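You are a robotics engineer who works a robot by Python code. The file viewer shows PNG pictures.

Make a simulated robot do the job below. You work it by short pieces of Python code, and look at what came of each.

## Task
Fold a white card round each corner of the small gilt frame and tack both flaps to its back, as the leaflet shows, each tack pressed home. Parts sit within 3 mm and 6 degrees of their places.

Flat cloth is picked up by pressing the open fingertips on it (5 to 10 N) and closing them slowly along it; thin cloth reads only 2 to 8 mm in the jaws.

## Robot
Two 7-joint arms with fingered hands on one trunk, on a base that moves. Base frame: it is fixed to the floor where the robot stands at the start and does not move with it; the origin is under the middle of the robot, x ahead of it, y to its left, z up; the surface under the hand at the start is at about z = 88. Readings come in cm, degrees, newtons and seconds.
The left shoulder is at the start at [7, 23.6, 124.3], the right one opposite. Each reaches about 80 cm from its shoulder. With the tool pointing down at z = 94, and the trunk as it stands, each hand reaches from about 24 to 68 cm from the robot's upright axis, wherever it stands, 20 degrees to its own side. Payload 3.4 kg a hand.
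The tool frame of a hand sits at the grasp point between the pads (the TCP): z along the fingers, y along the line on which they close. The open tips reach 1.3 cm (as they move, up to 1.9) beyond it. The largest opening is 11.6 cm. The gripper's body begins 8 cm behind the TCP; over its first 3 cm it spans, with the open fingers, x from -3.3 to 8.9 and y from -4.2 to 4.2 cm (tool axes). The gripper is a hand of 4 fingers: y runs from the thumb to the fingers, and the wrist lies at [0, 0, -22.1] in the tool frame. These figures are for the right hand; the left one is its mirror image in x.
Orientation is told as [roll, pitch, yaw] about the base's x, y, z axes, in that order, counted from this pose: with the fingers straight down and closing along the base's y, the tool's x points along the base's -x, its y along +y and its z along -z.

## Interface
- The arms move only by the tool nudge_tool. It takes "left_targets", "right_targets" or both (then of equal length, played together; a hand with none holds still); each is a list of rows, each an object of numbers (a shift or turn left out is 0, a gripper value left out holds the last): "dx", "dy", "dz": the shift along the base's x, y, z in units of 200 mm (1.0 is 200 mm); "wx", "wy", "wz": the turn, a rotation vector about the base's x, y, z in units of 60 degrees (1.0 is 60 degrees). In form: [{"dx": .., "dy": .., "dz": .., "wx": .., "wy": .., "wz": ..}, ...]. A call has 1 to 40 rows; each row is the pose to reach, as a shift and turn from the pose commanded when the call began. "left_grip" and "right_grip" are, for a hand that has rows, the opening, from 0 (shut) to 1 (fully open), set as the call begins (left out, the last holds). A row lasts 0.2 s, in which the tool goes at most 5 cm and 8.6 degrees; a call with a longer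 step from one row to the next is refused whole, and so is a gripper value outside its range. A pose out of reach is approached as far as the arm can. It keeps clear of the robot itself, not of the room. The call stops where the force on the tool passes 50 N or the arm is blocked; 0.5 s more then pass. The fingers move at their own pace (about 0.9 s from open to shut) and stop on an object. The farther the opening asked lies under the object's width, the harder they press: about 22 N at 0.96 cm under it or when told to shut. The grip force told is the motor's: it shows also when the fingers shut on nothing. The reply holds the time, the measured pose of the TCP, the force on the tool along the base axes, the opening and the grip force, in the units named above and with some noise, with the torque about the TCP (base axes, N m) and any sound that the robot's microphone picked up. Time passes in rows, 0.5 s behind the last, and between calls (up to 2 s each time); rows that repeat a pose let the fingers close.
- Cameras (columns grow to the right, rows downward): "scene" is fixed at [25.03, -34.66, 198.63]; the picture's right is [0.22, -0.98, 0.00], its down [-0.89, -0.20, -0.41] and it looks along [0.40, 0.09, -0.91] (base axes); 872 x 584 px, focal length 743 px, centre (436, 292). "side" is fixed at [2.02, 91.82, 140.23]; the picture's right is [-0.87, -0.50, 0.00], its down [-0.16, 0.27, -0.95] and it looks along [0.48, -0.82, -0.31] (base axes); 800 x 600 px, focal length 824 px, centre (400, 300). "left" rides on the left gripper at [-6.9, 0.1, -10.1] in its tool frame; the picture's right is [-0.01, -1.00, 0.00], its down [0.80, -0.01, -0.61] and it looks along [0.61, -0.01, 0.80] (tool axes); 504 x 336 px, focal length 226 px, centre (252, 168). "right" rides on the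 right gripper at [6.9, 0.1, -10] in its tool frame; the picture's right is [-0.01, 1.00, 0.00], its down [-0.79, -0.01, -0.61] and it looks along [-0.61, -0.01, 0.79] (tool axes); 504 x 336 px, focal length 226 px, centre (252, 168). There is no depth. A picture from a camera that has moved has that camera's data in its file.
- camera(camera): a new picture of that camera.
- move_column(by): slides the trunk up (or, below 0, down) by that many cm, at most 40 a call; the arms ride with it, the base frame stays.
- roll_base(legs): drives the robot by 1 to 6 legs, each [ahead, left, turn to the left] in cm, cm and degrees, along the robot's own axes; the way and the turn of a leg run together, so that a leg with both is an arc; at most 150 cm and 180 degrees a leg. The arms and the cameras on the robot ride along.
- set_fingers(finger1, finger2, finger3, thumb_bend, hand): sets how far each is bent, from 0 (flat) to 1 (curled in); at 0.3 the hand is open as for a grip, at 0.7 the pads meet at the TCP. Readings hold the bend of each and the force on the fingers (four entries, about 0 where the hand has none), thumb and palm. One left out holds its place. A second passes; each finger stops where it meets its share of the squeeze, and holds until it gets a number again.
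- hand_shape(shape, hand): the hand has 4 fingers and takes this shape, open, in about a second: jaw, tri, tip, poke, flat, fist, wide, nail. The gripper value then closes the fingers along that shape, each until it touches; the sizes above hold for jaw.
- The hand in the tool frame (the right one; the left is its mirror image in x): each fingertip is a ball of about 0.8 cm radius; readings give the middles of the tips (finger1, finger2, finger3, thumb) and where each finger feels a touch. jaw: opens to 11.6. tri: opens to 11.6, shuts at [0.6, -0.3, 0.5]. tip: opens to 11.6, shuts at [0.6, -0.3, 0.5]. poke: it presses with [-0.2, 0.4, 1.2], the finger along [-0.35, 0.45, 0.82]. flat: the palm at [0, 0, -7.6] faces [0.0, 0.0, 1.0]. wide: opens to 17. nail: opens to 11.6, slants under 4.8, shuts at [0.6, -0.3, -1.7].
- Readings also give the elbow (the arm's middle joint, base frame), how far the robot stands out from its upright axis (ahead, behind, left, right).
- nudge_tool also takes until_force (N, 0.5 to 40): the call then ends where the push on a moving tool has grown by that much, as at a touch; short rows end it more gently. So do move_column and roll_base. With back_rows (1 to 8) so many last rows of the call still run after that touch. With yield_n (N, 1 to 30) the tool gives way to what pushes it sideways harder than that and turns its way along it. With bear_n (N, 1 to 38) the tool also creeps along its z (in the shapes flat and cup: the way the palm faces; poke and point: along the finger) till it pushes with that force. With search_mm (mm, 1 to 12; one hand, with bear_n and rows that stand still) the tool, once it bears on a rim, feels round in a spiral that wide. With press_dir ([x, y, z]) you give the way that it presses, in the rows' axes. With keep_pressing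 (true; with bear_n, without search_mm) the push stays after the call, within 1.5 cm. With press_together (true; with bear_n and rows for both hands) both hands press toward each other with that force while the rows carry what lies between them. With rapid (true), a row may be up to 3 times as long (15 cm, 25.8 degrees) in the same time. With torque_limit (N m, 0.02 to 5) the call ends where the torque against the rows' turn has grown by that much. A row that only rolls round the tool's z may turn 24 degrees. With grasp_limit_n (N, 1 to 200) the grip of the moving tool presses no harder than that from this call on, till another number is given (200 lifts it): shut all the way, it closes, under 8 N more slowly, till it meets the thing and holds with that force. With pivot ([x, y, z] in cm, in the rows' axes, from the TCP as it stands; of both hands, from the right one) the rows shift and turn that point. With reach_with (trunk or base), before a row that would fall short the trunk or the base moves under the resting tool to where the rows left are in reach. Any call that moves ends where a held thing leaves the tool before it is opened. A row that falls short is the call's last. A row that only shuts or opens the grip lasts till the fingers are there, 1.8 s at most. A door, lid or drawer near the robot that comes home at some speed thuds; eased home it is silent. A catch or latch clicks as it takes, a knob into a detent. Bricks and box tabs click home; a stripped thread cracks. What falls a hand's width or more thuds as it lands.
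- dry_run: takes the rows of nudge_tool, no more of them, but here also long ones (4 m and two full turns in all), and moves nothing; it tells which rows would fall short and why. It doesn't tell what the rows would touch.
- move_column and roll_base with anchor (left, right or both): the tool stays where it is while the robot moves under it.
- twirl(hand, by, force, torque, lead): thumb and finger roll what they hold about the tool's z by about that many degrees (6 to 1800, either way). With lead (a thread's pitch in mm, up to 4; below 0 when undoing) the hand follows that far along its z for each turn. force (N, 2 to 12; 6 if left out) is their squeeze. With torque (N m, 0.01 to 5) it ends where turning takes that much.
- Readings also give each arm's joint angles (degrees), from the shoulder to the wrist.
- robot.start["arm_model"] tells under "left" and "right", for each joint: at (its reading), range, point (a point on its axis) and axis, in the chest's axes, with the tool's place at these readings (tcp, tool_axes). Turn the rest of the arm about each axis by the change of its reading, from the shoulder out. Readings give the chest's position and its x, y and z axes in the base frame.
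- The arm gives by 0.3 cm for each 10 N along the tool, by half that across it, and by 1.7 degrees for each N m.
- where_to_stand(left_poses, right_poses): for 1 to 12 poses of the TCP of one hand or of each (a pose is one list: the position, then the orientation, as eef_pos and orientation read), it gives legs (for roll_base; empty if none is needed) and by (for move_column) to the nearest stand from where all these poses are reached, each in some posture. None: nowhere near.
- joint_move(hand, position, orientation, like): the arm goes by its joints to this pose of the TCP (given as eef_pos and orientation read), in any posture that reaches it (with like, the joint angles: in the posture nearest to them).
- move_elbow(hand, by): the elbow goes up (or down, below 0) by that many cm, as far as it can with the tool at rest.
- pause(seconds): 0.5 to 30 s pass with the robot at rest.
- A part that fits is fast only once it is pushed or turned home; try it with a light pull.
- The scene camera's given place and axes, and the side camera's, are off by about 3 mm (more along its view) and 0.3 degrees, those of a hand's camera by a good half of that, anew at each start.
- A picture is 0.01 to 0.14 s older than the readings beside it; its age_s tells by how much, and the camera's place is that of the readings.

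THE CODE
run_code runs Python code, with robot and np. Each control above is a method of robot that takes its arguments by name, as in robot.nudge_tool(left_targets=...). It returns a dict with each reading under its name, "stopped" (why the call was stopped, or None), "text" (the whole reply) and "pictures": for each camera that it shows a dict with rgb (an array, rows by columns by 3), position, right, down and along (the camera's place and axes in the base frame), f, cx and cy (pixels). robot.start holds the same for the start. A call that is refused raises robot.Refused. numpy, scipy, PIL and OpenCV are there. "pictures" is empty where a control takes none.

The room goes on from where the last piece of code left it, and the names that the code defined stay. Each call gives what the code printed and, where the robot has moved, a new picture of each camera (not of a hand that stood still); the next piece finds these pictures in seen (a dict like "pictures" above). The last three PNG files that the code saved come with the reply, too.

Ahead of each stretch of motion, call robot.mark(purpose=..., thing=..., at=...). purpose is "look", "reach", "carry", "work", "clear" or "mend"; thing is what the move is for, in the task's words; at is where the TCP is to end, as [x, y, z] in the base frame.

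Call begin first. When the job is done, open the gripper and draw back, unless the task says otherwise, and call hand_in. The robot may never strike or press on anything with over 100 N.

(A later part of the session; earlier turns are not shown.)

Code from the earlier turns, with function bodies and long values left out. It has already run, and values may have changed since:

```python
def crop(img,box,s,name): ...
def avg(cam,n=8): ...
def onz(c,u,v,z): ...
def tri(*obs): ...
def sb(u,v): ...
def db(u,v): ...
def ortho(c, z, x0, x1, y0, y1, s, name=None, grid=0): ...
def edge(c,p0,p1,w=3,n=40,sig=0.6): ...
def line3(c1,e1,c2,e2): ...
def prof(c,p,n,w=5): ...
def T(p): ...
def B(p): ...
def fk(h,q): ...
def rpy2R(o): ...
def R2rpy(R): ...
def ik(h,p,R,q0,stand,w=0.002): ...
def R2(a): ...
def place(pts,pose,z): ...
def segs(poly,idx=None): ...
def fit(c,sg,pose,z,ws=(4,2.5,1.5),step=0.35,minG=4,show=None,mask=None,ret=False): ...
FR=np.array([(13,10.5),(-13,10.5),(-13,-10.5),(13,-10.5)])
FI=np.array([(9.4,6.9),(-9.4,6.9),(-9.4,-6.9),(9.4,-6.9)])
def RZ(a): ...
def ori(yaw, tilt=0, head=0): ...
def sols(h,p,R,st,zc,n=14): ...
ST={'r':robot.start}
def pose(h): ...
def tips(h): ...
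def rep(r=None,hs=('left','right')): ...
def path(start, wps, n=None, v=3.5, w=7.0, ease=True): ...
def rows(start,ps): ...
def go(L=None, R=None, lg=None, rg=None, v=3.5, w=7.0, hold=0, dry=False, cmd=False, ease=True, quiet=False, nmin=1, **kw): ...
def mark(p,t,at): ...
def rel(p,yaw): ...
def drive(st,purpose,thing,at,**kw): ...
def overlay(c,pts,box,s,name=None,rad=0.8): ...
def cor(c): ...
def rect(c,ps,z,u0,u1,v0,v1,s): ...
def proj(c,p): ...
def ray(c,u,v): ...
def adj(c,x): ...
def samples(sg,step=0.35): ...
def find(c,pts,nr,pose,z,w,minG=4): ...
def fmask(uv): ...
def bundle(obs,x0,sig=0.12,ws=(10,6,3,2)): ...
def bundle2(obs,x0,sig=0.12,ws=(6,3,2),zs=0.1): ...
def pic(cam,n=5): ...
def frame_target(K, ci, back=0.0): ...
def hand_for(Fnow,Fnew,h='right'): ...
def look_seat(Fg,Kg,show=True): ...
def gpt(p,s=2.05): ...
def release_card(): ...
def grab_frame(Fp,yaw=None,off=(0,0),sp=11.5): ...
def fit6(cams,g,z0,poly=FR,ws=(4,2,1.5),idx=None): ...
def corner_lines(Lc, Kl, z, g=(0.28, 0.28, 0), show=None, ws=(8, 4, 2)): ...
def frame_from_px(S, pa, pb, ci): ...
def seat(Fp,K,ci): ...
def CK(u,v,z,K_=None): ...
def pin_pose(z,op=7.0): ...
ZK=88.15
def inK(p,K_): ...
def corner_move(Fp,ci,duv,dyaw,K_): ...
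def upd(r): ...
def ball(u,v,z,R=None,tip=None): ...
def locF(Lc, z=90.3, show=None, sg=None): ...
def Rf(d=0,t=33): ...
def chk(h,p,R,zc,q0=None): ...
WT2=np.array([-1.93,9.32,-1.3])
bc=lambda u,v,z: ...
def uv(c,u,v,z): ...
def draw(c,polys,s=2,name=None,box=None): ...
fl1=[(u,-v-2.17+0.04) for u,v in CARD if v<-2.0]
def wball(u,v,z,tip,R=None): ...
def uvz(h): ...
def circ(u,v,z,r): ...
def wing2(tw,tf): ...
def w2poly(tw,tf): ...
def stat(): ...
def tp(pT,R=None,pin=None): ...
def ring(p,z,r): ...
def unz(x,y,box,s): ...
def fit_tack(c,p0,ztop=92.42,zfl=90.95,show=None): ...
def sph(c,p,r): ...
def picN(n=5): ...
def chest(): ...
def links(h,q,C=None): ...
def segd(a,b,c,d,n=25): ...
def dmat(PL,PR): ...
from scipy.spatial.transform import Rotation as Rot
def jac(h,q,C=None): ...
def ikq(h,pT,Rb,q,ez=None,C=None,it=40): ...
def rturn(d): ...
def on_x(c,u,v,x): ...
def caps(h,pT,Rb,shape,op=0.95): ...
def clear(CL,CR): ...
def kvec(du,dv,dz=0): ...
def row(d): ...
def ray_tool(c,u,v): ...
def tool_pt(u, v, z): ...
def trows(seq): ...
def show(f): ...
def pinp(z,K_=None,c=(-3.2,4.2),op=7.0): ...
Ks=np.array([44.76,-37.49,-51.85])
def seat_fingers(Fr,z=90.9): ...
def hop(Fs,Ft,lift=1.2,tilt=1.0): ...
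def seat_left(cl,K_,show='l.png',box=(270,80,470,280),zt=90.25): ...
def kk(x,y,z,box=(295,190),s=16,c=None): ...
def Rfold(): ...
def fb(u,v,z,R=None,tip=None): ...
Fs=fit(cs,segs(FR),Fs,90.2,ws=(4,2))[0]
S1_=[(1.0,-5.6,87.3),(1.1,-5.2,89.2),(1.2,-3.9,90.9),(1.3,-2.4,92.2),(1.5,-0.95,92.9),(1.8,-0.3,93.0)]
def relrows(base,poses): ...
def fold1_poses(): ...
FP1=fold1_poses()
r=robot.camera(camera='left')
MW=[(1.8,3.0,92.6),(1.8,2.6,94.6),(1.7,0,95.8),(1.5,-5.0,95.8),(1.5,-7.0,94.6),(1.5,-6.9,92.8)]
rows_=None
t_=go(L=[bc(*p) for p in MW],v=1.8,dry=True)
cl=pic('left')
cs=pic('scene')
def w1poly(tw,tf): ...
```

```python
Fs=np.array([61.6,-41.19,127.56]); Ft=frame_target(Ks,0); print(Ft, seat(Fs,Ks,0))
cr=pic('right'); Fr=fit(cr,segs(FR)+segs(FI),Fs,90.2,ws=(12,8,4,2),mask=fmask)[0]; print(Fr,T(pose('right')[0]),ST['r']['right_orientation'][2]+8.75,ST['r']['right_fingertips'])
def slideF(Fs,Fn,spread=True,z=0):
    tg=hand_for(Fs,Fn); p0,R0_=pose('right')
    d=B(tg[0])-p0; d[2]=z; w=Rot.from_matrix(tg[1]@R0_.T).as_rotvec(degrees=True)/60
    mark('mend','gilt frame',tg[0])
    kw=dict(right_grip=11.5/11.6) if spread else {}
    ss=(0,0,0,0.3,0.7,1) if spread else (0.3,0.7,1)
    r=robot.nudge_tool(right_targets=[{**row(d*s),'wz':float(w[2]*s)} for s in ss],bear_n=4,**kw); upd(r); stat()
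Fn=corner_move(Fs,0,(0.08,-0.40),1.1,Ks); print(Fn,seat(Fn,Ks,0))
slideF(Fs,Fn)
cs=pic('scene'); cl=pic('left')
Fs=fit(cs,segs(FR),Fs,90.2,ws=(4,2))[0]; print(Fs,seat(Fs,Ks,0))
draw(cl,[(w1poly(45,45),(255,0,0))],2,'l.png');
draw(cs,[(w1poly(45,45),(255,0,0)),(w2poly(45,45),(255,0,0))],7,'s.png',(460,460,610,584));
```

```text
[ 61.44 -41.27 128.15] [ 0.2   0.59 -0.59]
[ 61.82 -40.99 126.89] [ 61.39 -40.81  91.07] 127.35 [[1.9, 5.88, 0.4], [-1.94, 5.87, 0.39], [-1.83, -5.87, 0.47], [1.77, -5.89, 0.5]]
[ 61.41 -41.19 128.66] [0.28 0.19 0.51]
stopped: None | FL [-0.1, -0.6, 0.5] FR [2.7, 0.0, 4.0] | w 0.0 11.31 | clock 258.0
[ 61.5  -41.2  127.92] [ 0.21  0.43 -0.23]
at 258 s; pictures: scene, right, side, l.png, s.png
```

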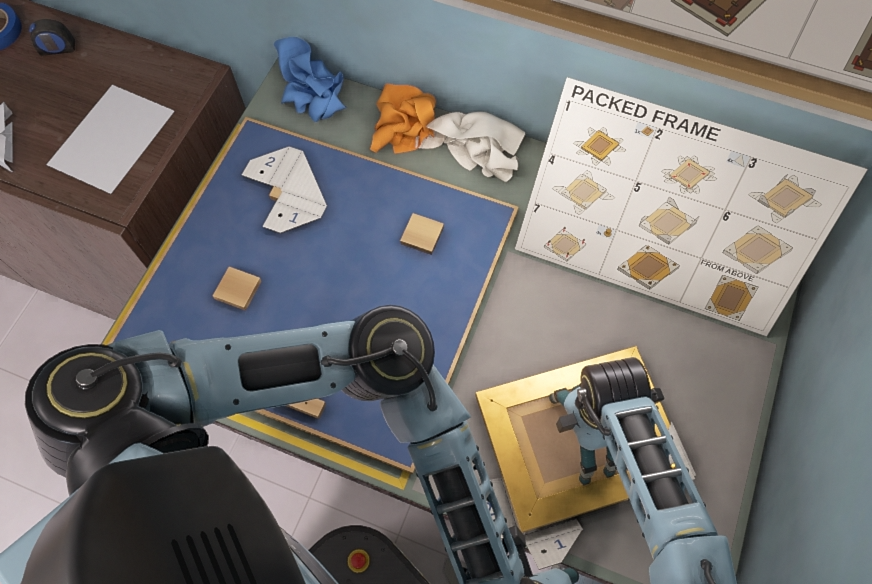

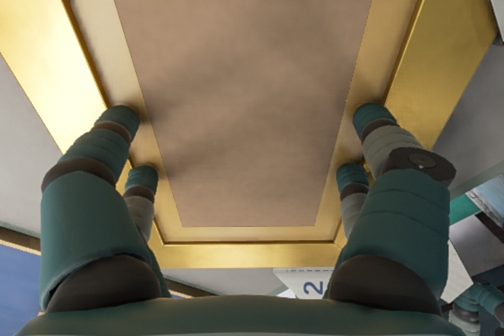

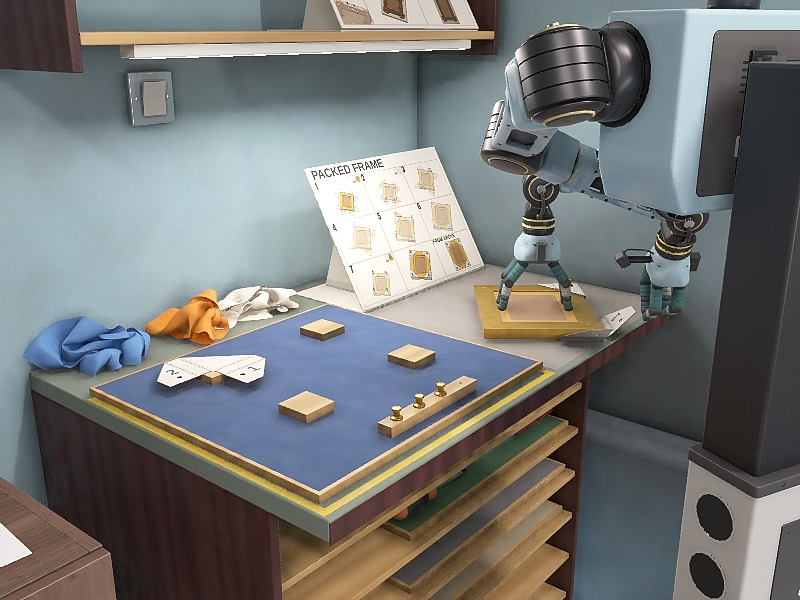

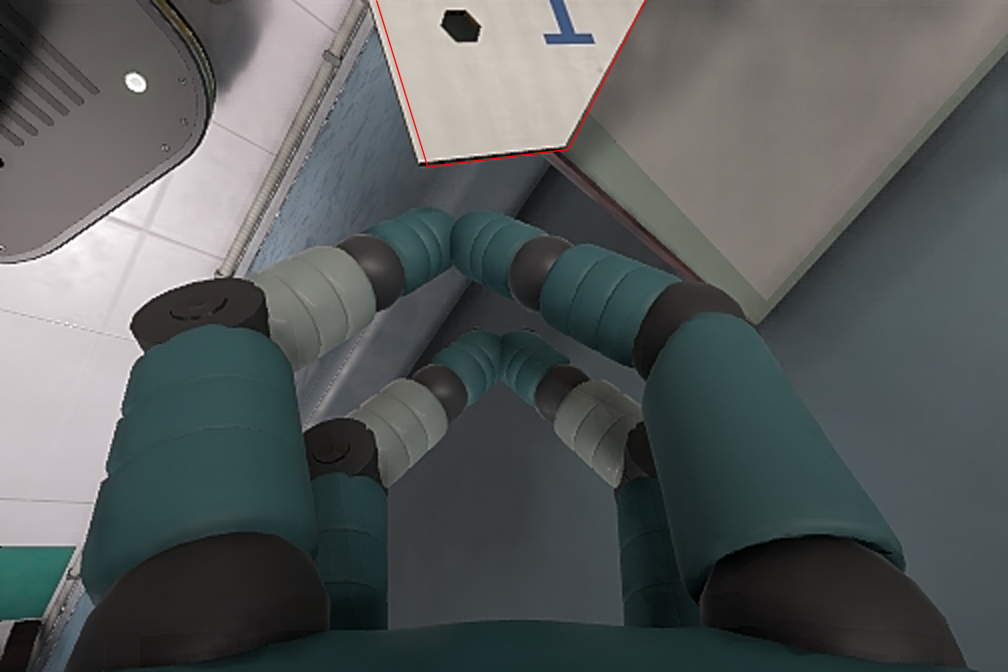

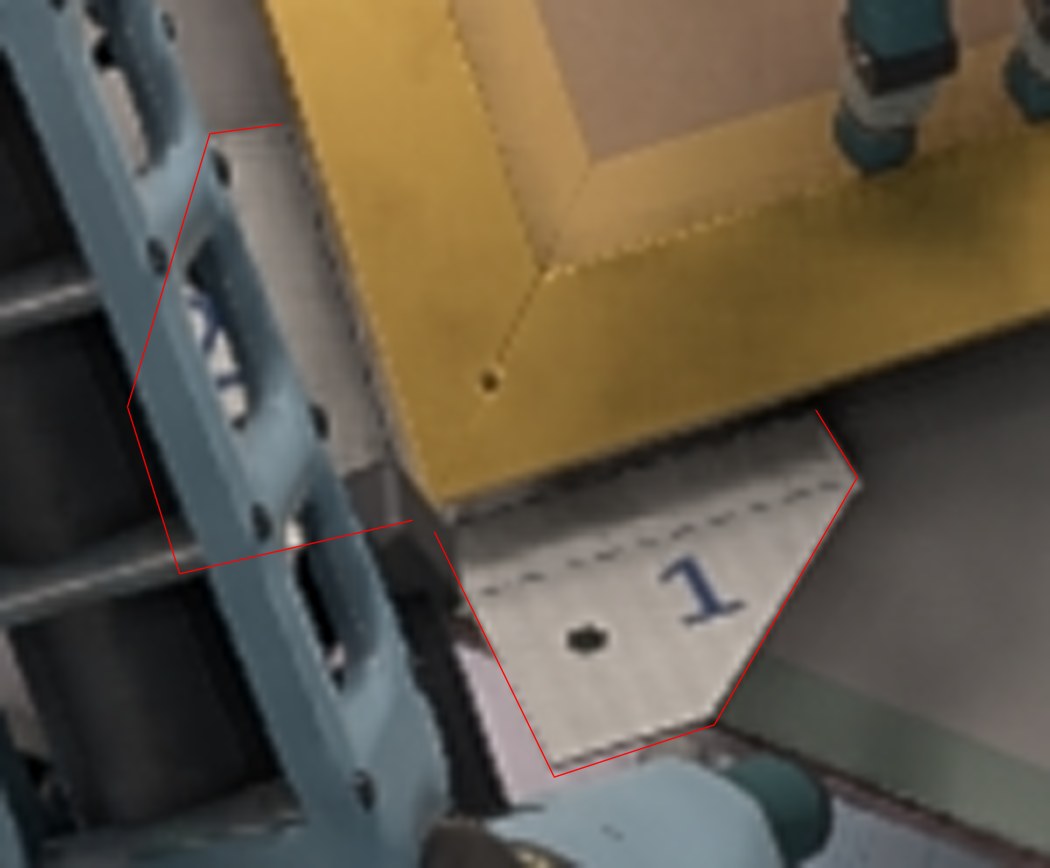

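```python
Fn=corner_move(Fs,0,(0.0,-0.25),0.2,Ks)
slideF(Fs,Fn,spread=False)
r=robot.nudge_tool(right_targets=[{}]*3,right_grip=10/11.6,bear_n=7,keep_pressing=True); upd(r); stat()
cs=pic('scene',10); cl=pic('left')
Fs=fit(cs,segs(FR),Fs,90.2,ws=(4,2))[0]; print(Fs,seat(Fs,Ks,0))
draw(cl,[(w1poly(45,45),(255,0,0))],2,'l.png');
draw(cs,[],10,'s.png',(490,475,600,584));
```

```text
stopped: None | FL [0.7, 0.5, 1.2] FR [4.2, 0.8, 3.8] | w 0.0 11.35 | clock 259.2
stopped: stopped in row 3 (right hand): the held thing left the tool; the commanded pose is now the measured one | FL [0.1, -0.7, -0.8] FR [-0.6, 0.3, -0.1] | w 0.0 10.12 | clock 260.8
[ 61.12 -41.37 128.53] [ 0.23 -0.12  0.38]
at 261 s; pictures: scene, right, side, l.png, s.png
```

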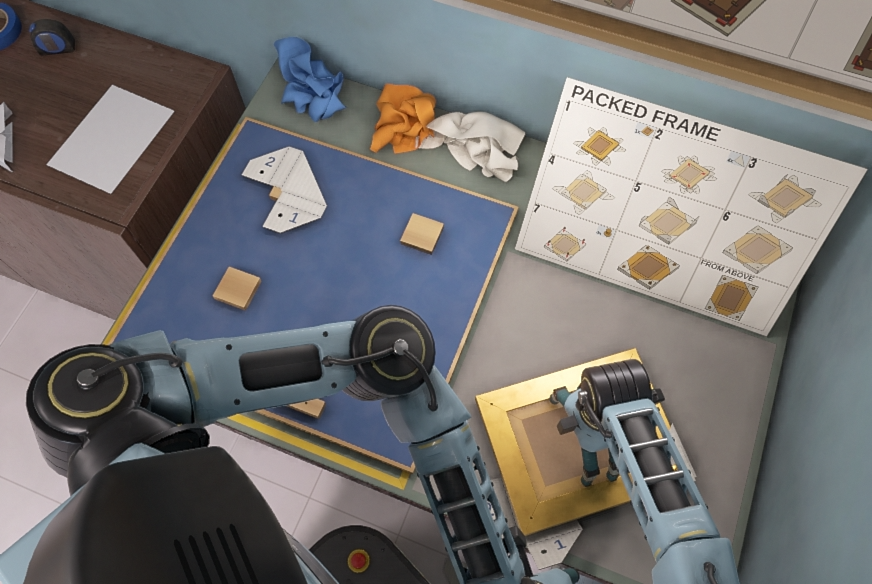

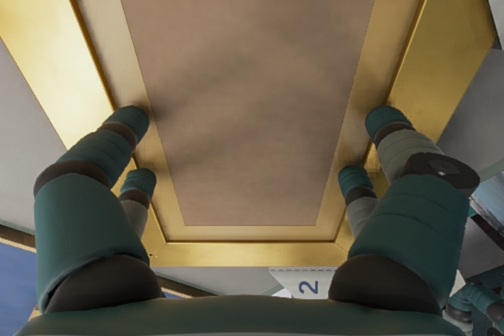

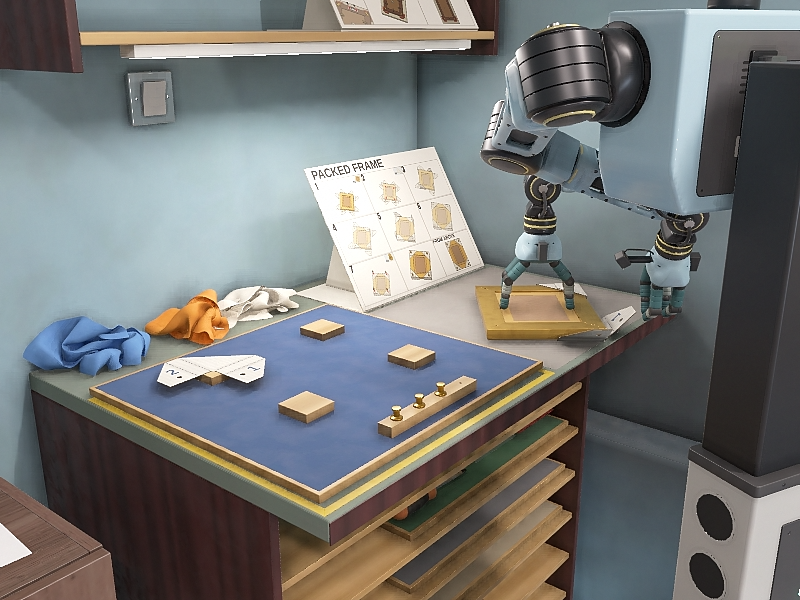

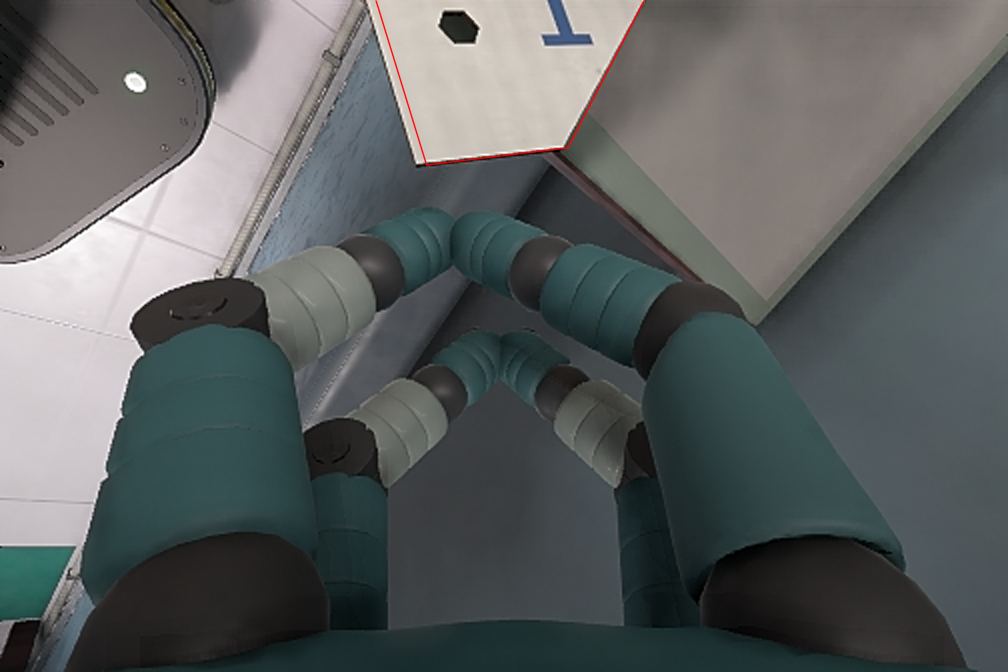

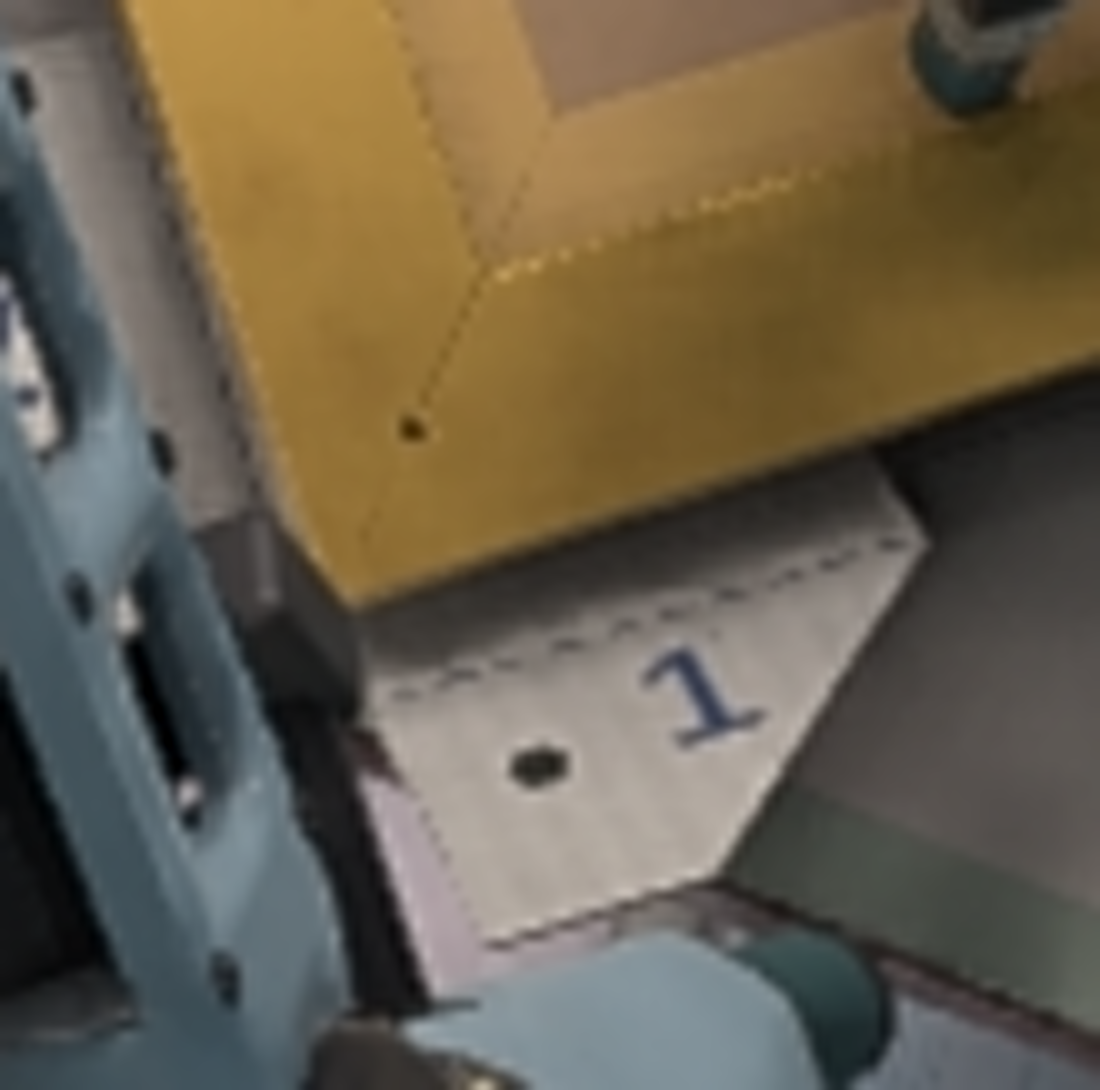

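```python
r=robot.nudge_tool(right_targets=[{}]*2,bear_n=5,keep_pressing=True); upd(r); stat()
ft=np.array(r['left_fingertips'][0]); print(ft)
K=np.array([44.7,-37.38,-52.2]); Rc=Rf(0,25)
def cb_(u,v,z): return fb(u,v,z,Rc,ft)
P1=[(1.3,-5.9,92.65),(1.4,-4.95,93.35),(1.4,-3.85,93.8),(1.4,-2.65,93.9),(1.5,-1.0,93.75),(1.6,0.4,93.45),(1.7,1.5,93.0),(1.8,2.4,92.35),(1.9,3.0,91.55)]
t_=go(L=[cb_(*p) for p in P1],dry=True); print(t_)
if t_.startswith('every'):
    mark('work','wing 1 of the second card',cb_(*P1[-1])[0])
    go(L=[cb_(*p) for p in P1],v=1.0,until_force=5,quiet=True); stat(); print(uvz('left'))
cl=pic('left'); cs=pic('scene')
draw(cl,[([CK(u,v,90.45) for u,v in fl1],(255,0,0))],2,'l.png');
Fs=fit(cs,segs(FR),Fs,90.2,ws=(4,2))[0]; print(Fs,seat(Fs,Ks,0))
```

```text
stopped: None | FL [-0.2, 0.0, 0.1] FR [-0.7, 1.2, 0.7] | w 0.0 9.95 | clock 261.6
right_still pressing with: 5
[-1.89  1.9   0.24]
every row is in reach
left fingertips at the last pose, as now bent (base frame): [[42.0, -43.9, 91.6], [39.2, -46.8, 91.9], [39.7, -47.7, 92.4], [42.5, -44.9, 92.3]]
stopped: None | FL [-4.0, -0.2, 1.1] FR [1.5, 0.2, 5.9] | w 0.0 9.96 | clock 266.7
right_still pressing with: 5
[[ 1.8   2.86 91.7 ]
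 [ 3.09 -0.96 92.03]
 [ 3.99 -0.95 92.48]
 [ 2.9   2.88 92.45]]
[ 61.3  -40.9  126.68] [-0.36  0.74 -1.47]
at 267 s; pictures: scene, left, side, l.png
```

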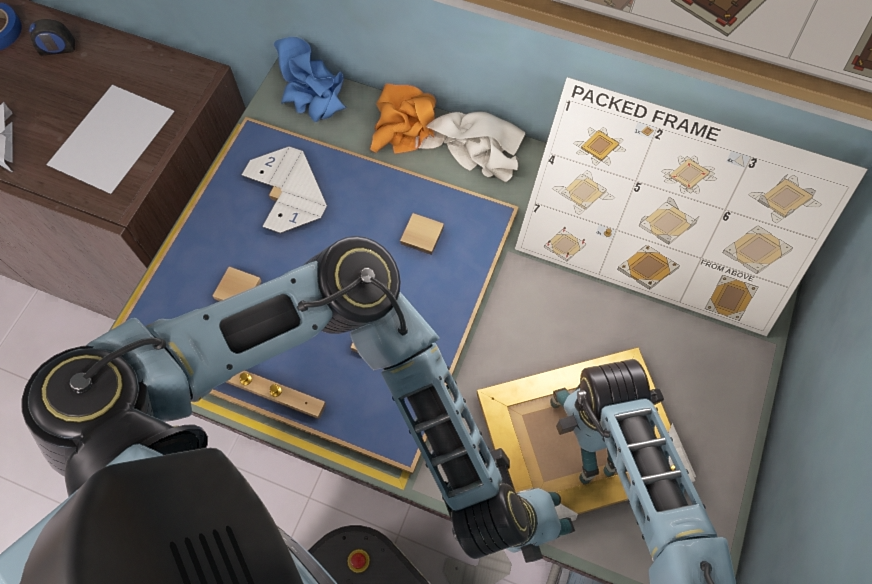

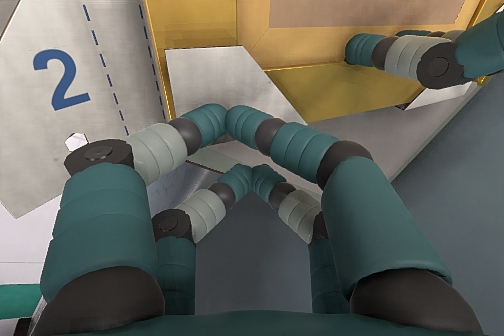

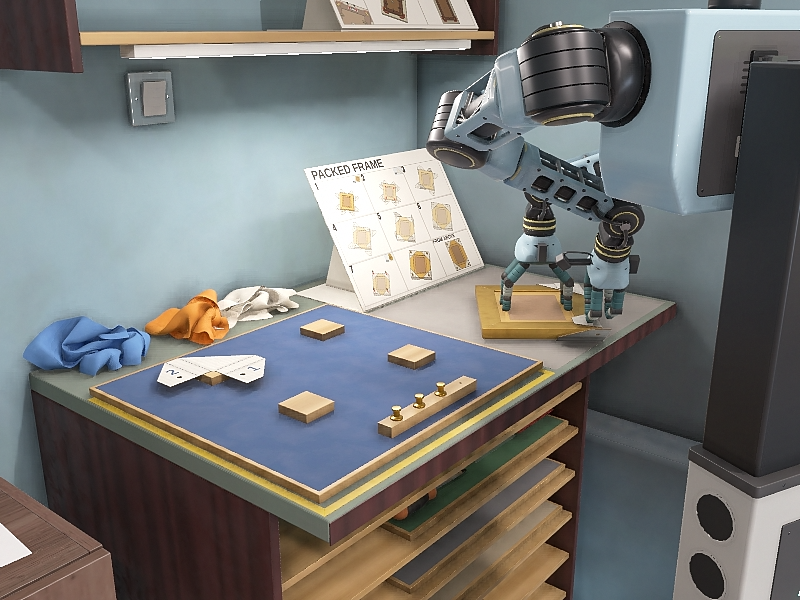

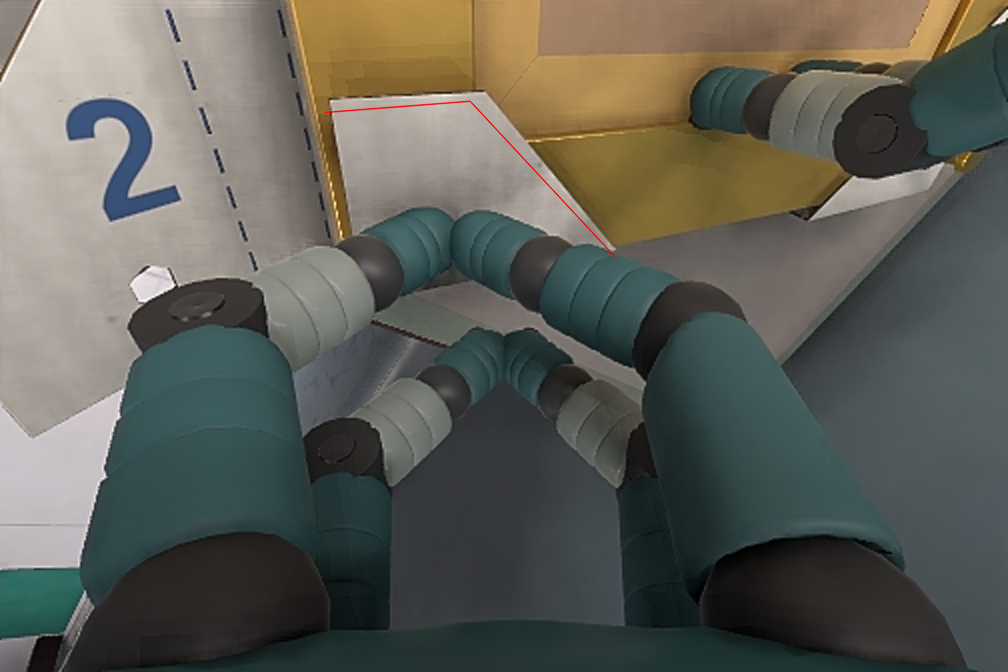

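```python
draw(cl,[],8,'l.png',(120,0,250,135));
cr=pic('right')
Fr=fit(cr,segs(FR)+segs(FI),Fs,90.2,ws=(12,8,4,2),mask=fmask)[0]; print(Fr)
draw(cs,[],10,'s.png',(470,460,600,560));
cd=pic('side',10); draw(cd,[],12,'d.png',(540,290,630,355));
```

```text
[ 61.67 -40.96 125.66]
at 267 s; pictures: l.png, s.png, d.png
```

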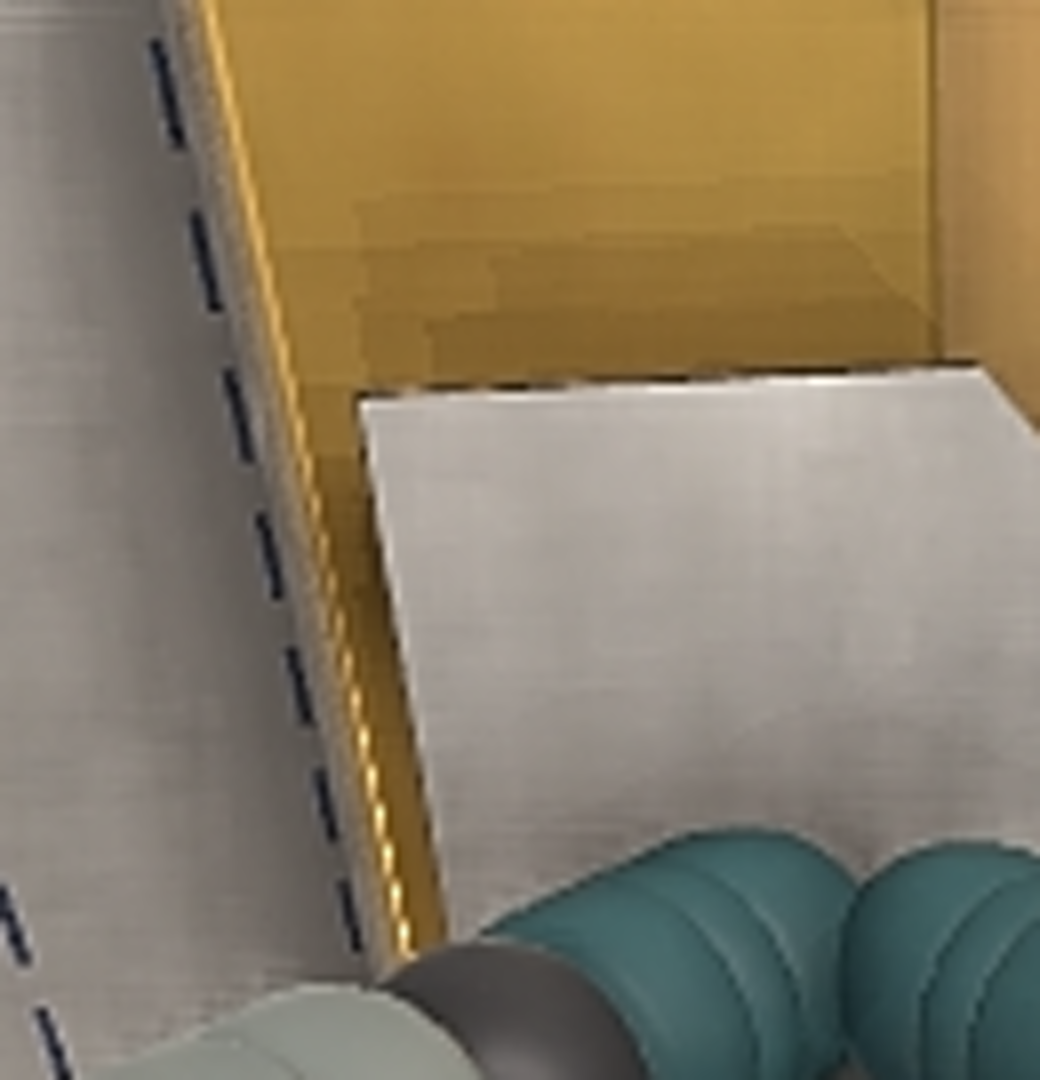

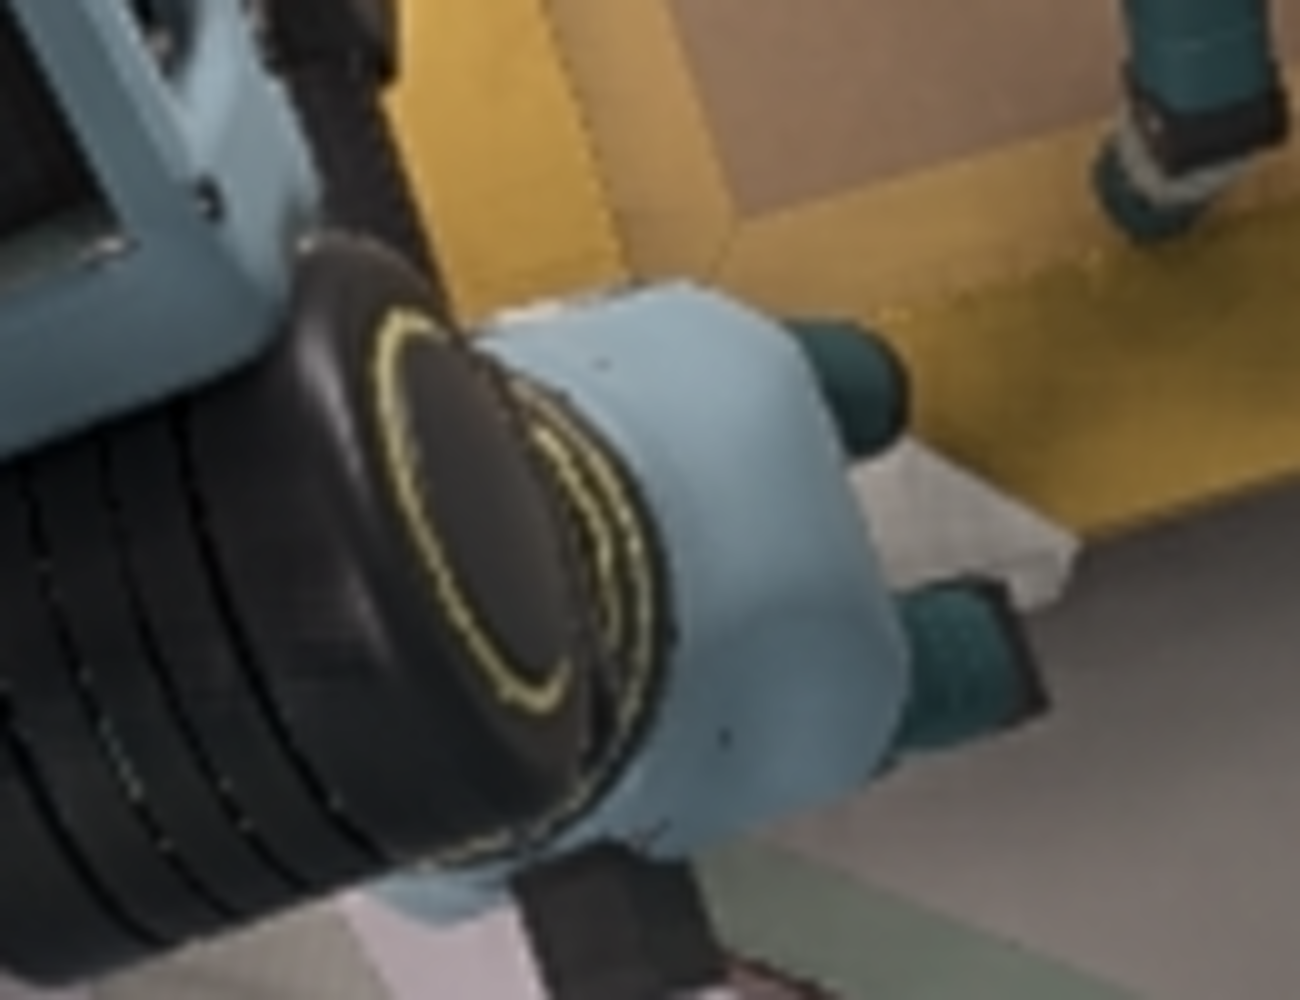

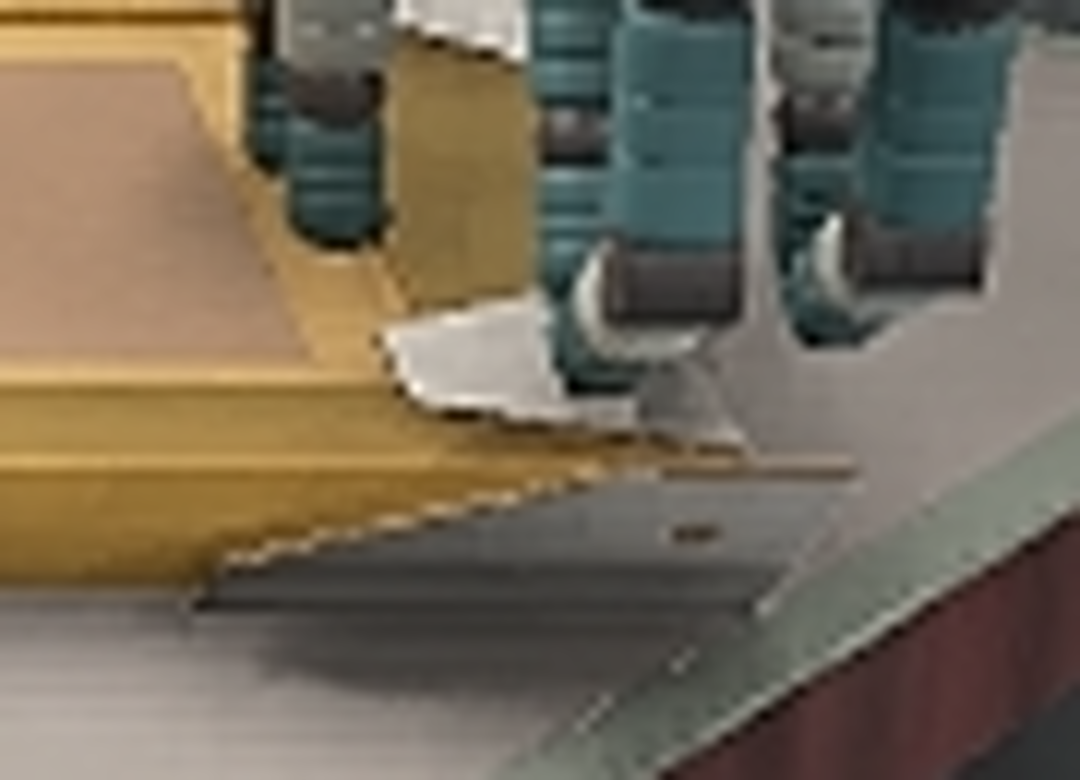

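```python
Kc=K
b=(120,0)
print('crease2',[kk(x,y,ZK,b,8) for x,y in ((156,42),(178,148),(247,460),(357,950))])
for z in (90.2,90.3): print(z,'top edge',[kk(x,y,z,b,8) for x,y in ((205,10),(300,440),(405,945))],'inner',[kk(x,y,z,b,8) for x,y in ((930,10),(936,340))])
for z in (90.5,90.8,91.1): print(z,'flap',[kk(x,y,z,b,8) for x,y in ((360,402),(980,368),(450,925))])
print('flap far',kk(614,249,90.45,(0,0),2),'frame edge1',kk(700,230,90.25,(0,0),2),kk(790,213,90.25,(0,0),2),'inner',kk(545,141,90.25,(0,0),2),kk(690,126,90.25,(0,0),2))
for tw in (25,30,35): print(tw,wing2(tw,tw)[1],kk(33,436,wing2(tw,tw)[1][1],(0,0),2))
```

```text
crease2 [array([0.11, 6.86]), array([0.1 , 6.37]), array([0.06, 4.76]), array([0.01, 1.51])]
90.2 top edge [array([0.24, 7.02]), array([0.24, 5.2 ]), array([0.19, 2.37])] inner [array([3.87, 7.03]), array([3.85, 5.48])]
90.3 top edge [array([0.23, 7.02]), array([0.23, 5.22]), array([0.18, 2.41])] inner [array([3.83, 7.03]), array([3.81, 5.49])]
90.5 flap [array([0.54, 5.41]), array([4.  , 5.37]), array([0.45, 2.57])]
90.8 flap [array([0.51, 5.46]), array([3.87, 5.42]), array([0.42, 2.7 ])]
91.1 flap [array([0.48, 5.51]), array([3.74, 5.46]), array([0.39, 2.83])]
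flap far [8.63 0.41] frame edge1 [12.69  0.27] [17.64  0.11] inner [5.84 4.05] [10.95  3.99]
25 [-6.79 91.29] [-6.93 -0.42]
30 [-6.49 91.87] [-6.57  0.02]
35 [-6.14 92.42] [-6.22  0.44]
at 267 s; pictures: none, as the robot has not moved
```

```python
K=np.array([44.72,-37.42,-52.8]); Rw_=ori(K[2]+135,2,K[2]+45)
mark('work','flap 1 of the second card',T(pose('left')[0]))
d=kvec(0,-0.3,-0.25)
r=robot.nudge_tool(left_targets=[row(d*.5),row(d),row(d)],bear_n=4,press_dir=[0,0,-1],keep_pressing=True); upd(r); stat(); print(uvz('left'))
pR=T(pose('right')[0]); ph=wball(6.9,1.95,93.9,WT2)
RW=[(pR+[0,0,1.6],None),(ph,Rw_)]
t_=go(R=RW,dry=True); print(t_,ph)
if t_.startswith('every'):
    mark('reach','flap 1 of the second card',wball(6.75,1.8,91.35,WT2))
    go(R=RW,v=2,quiet=True); stat()
    r=robot.hand_shape(shape='wide',hand='right'); upd(r); stat()
    print(uvz('right'),T(np.array(r['right_elbow'])))
cl=pic('left')
draw(cl,[([CK(u,v,90.45) for u,v in fl1],(255,0,0)),([CK(6.75,1.8,90.45)],(0,255,0))],2,'l.png');
```

```text
stopped: None | FL [0.6, 0.5, 1.6] FR [1.4, 0.5, 5.9] | w 0.0 9.98 | clock 267.5
left_still pressing with: 4
right_still pressing with: 5
[[ 1.85  2.81 91.33]
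 [ 3.1  -1.05 91.62]
 [ 4.01 -1.03 92.06]
 [ 2.88  2.79 92.06]]
every row is in reach
right fingertips at the last pose, as now bent (base frame): [[45.7, -53.6, 92.1], [46.8, -50.0, 92.0], [57.9, -53.3, 92.5], [56.9, -56.9, 92.5]] [ 59.46 -44.92  92.93]
stopped: None | FL [0.4, 1.8, 3.4] FR [0.3, -0.2, -0.3] | w 0.0 9.98 | clock 270.3
left_still pressing with: 4
stopped: None | FL [0.1, 1.5, 3.1] FR [0.5, -0.7, 1.1] | w 0.0 17.02 | clock 271.2
left_still pressing with: 4
[[ 9.55 -0.84 93.77]
 [ 6.79  1.92 93.78]
 [20.11 15.1  94.5 ]
 [22.81 12.52 94.55]] [ 32.8  -57.36 125.39]
at 271 s; pictures: scene, right, left, side, l.png
```

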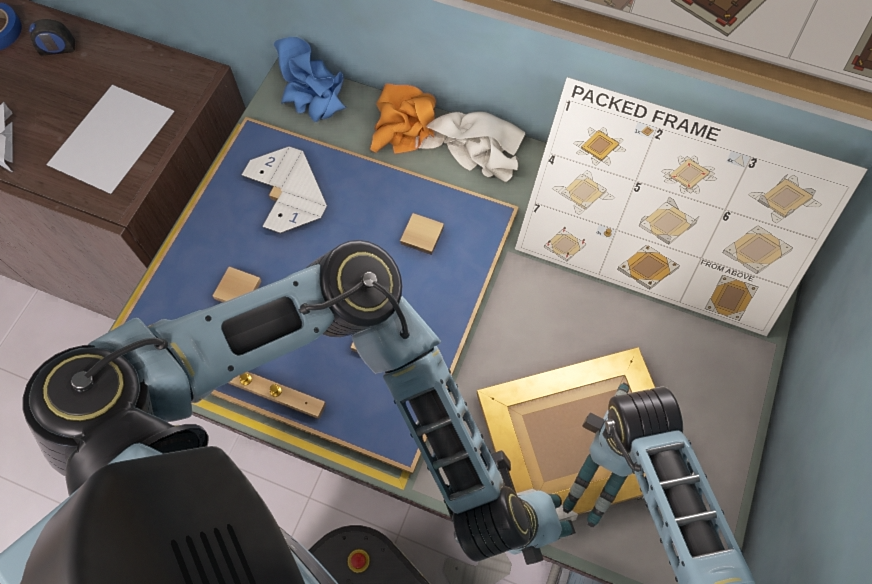

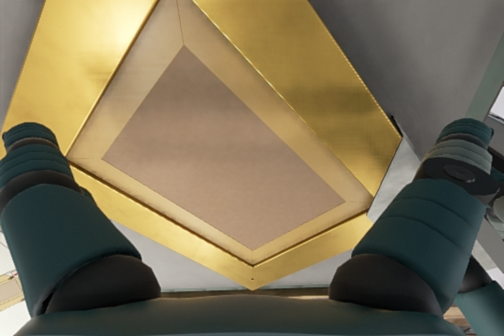

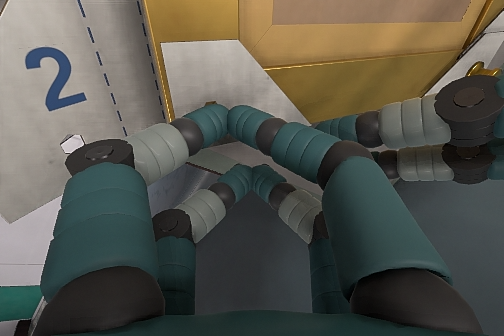

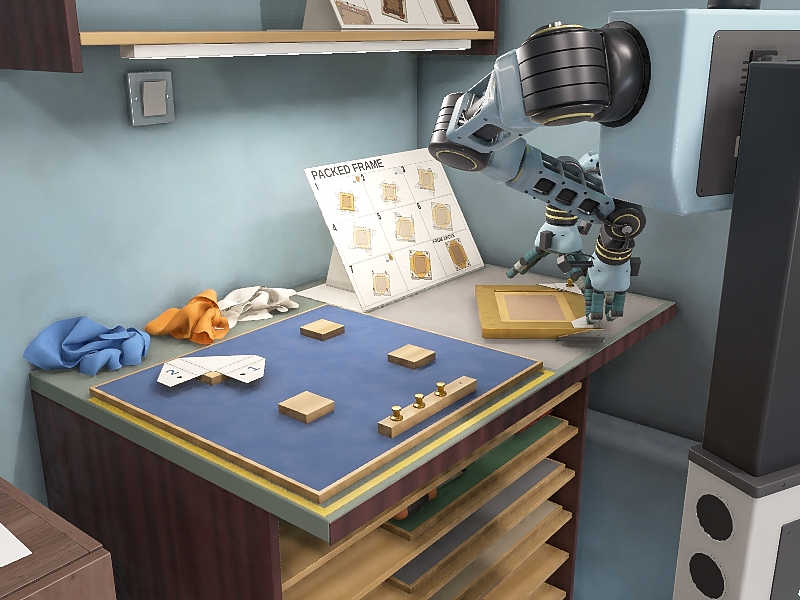

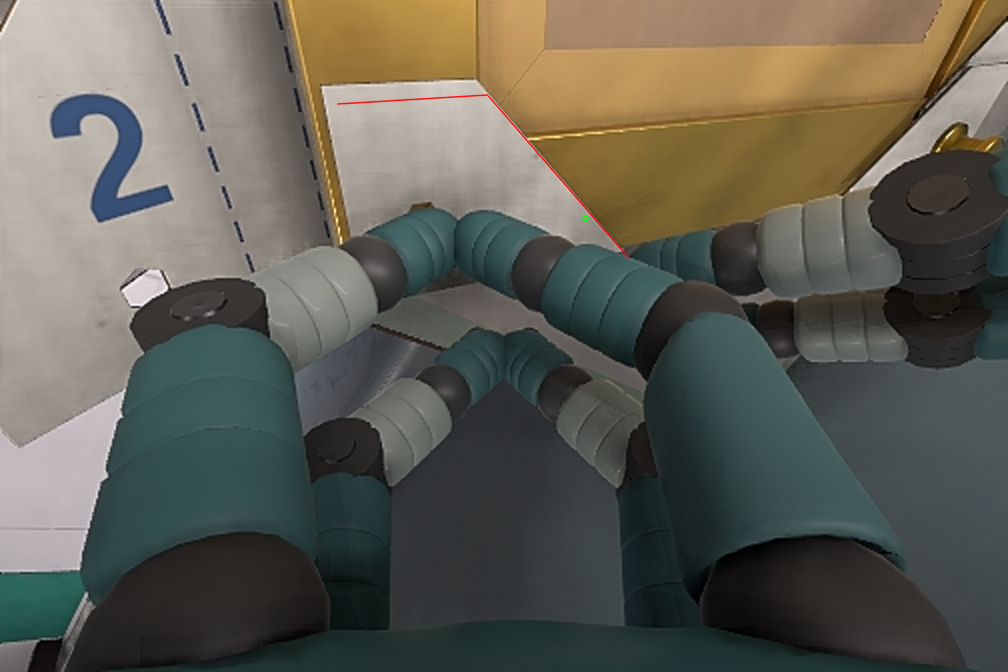

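```python
SG1=[((0.39,3.2),(0.39,5.19)),((0.39,5.19),(3.64,5.19)),((3.64,5.19),(8.2,0.63))]
SG1=[(np.array(a),np.array(b)) for a,b in SG1]
Kf=fit(cl,SG1,K,90.45,ws=(12,6,3,2),mask=fmask,step=0.2); print(Kf); Kf=Kf[0]
print(inK(B(np.r_[Kf[:2],0]),K))
cs=pic('scene'); Fs=fit(cs,segs(FR),Fs,90.2,ws=(4,2))[0]; print(Fs,seat(Fs,Kf,0))
K=Kf; Rw_=ori(K[2]+135,2,K[2]+45); Rc=Rf(0,25)
p3=wball(6.7,1.55,91.3,WT2)
go(R=[(wball(6.7,1.55,92.3,WT2),Rw_),(p3,Rw_)],v=1.0,quiet=True); stat()
r=robot.nudge_tool(right_targets=[{}]*3,bear_n=6,keep_pressing=True); upd(r); stat(); print(uvz('right'),T(np.array(r['right_elbow'])))
cl=pic('left')
draw(cl,[([CK(u,v,90.45) for u,v in fl1],(255,0,0)),(w2poly(33,33),(0,255,0))],2,'l.png');
cd=pic('side',8); draw(cd,[(w2poly(33,33),(0,255,0))],12,'d.png',(540,290,630,355));
```

```text
(array([ 44.81, -37.03, -53.04]), 48, 49, 0.1)
[-0.25  0.31  0.  ]
[ 61.55 -41.26 126.73] [ 0.4   0.38 -0.22]
stopped: None | FL [0.2, 0.6, 3.2] FR [0.1, -1.3, 0.8] | w 0.0 17.02 | clock 272.6
left_still pressing with: 4
stopped: None | FL [1.5, 1.2, 3.7] FR [-2.7, 0.5, 5.4] | w 0.0 16.92 | clock 273.8
left_still pressing with: 4
right_still pressing with: 6
[[ 9.35 -1.51 91.39]
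 [ 6.71  1.36 91.16]
 [20.06 14.61 91.76]
 [22.67 11.95 91.73]] [ 32.71 -56.51 124.15]
at 274 s; pictures: scene, right, side, l.png, d.png
```

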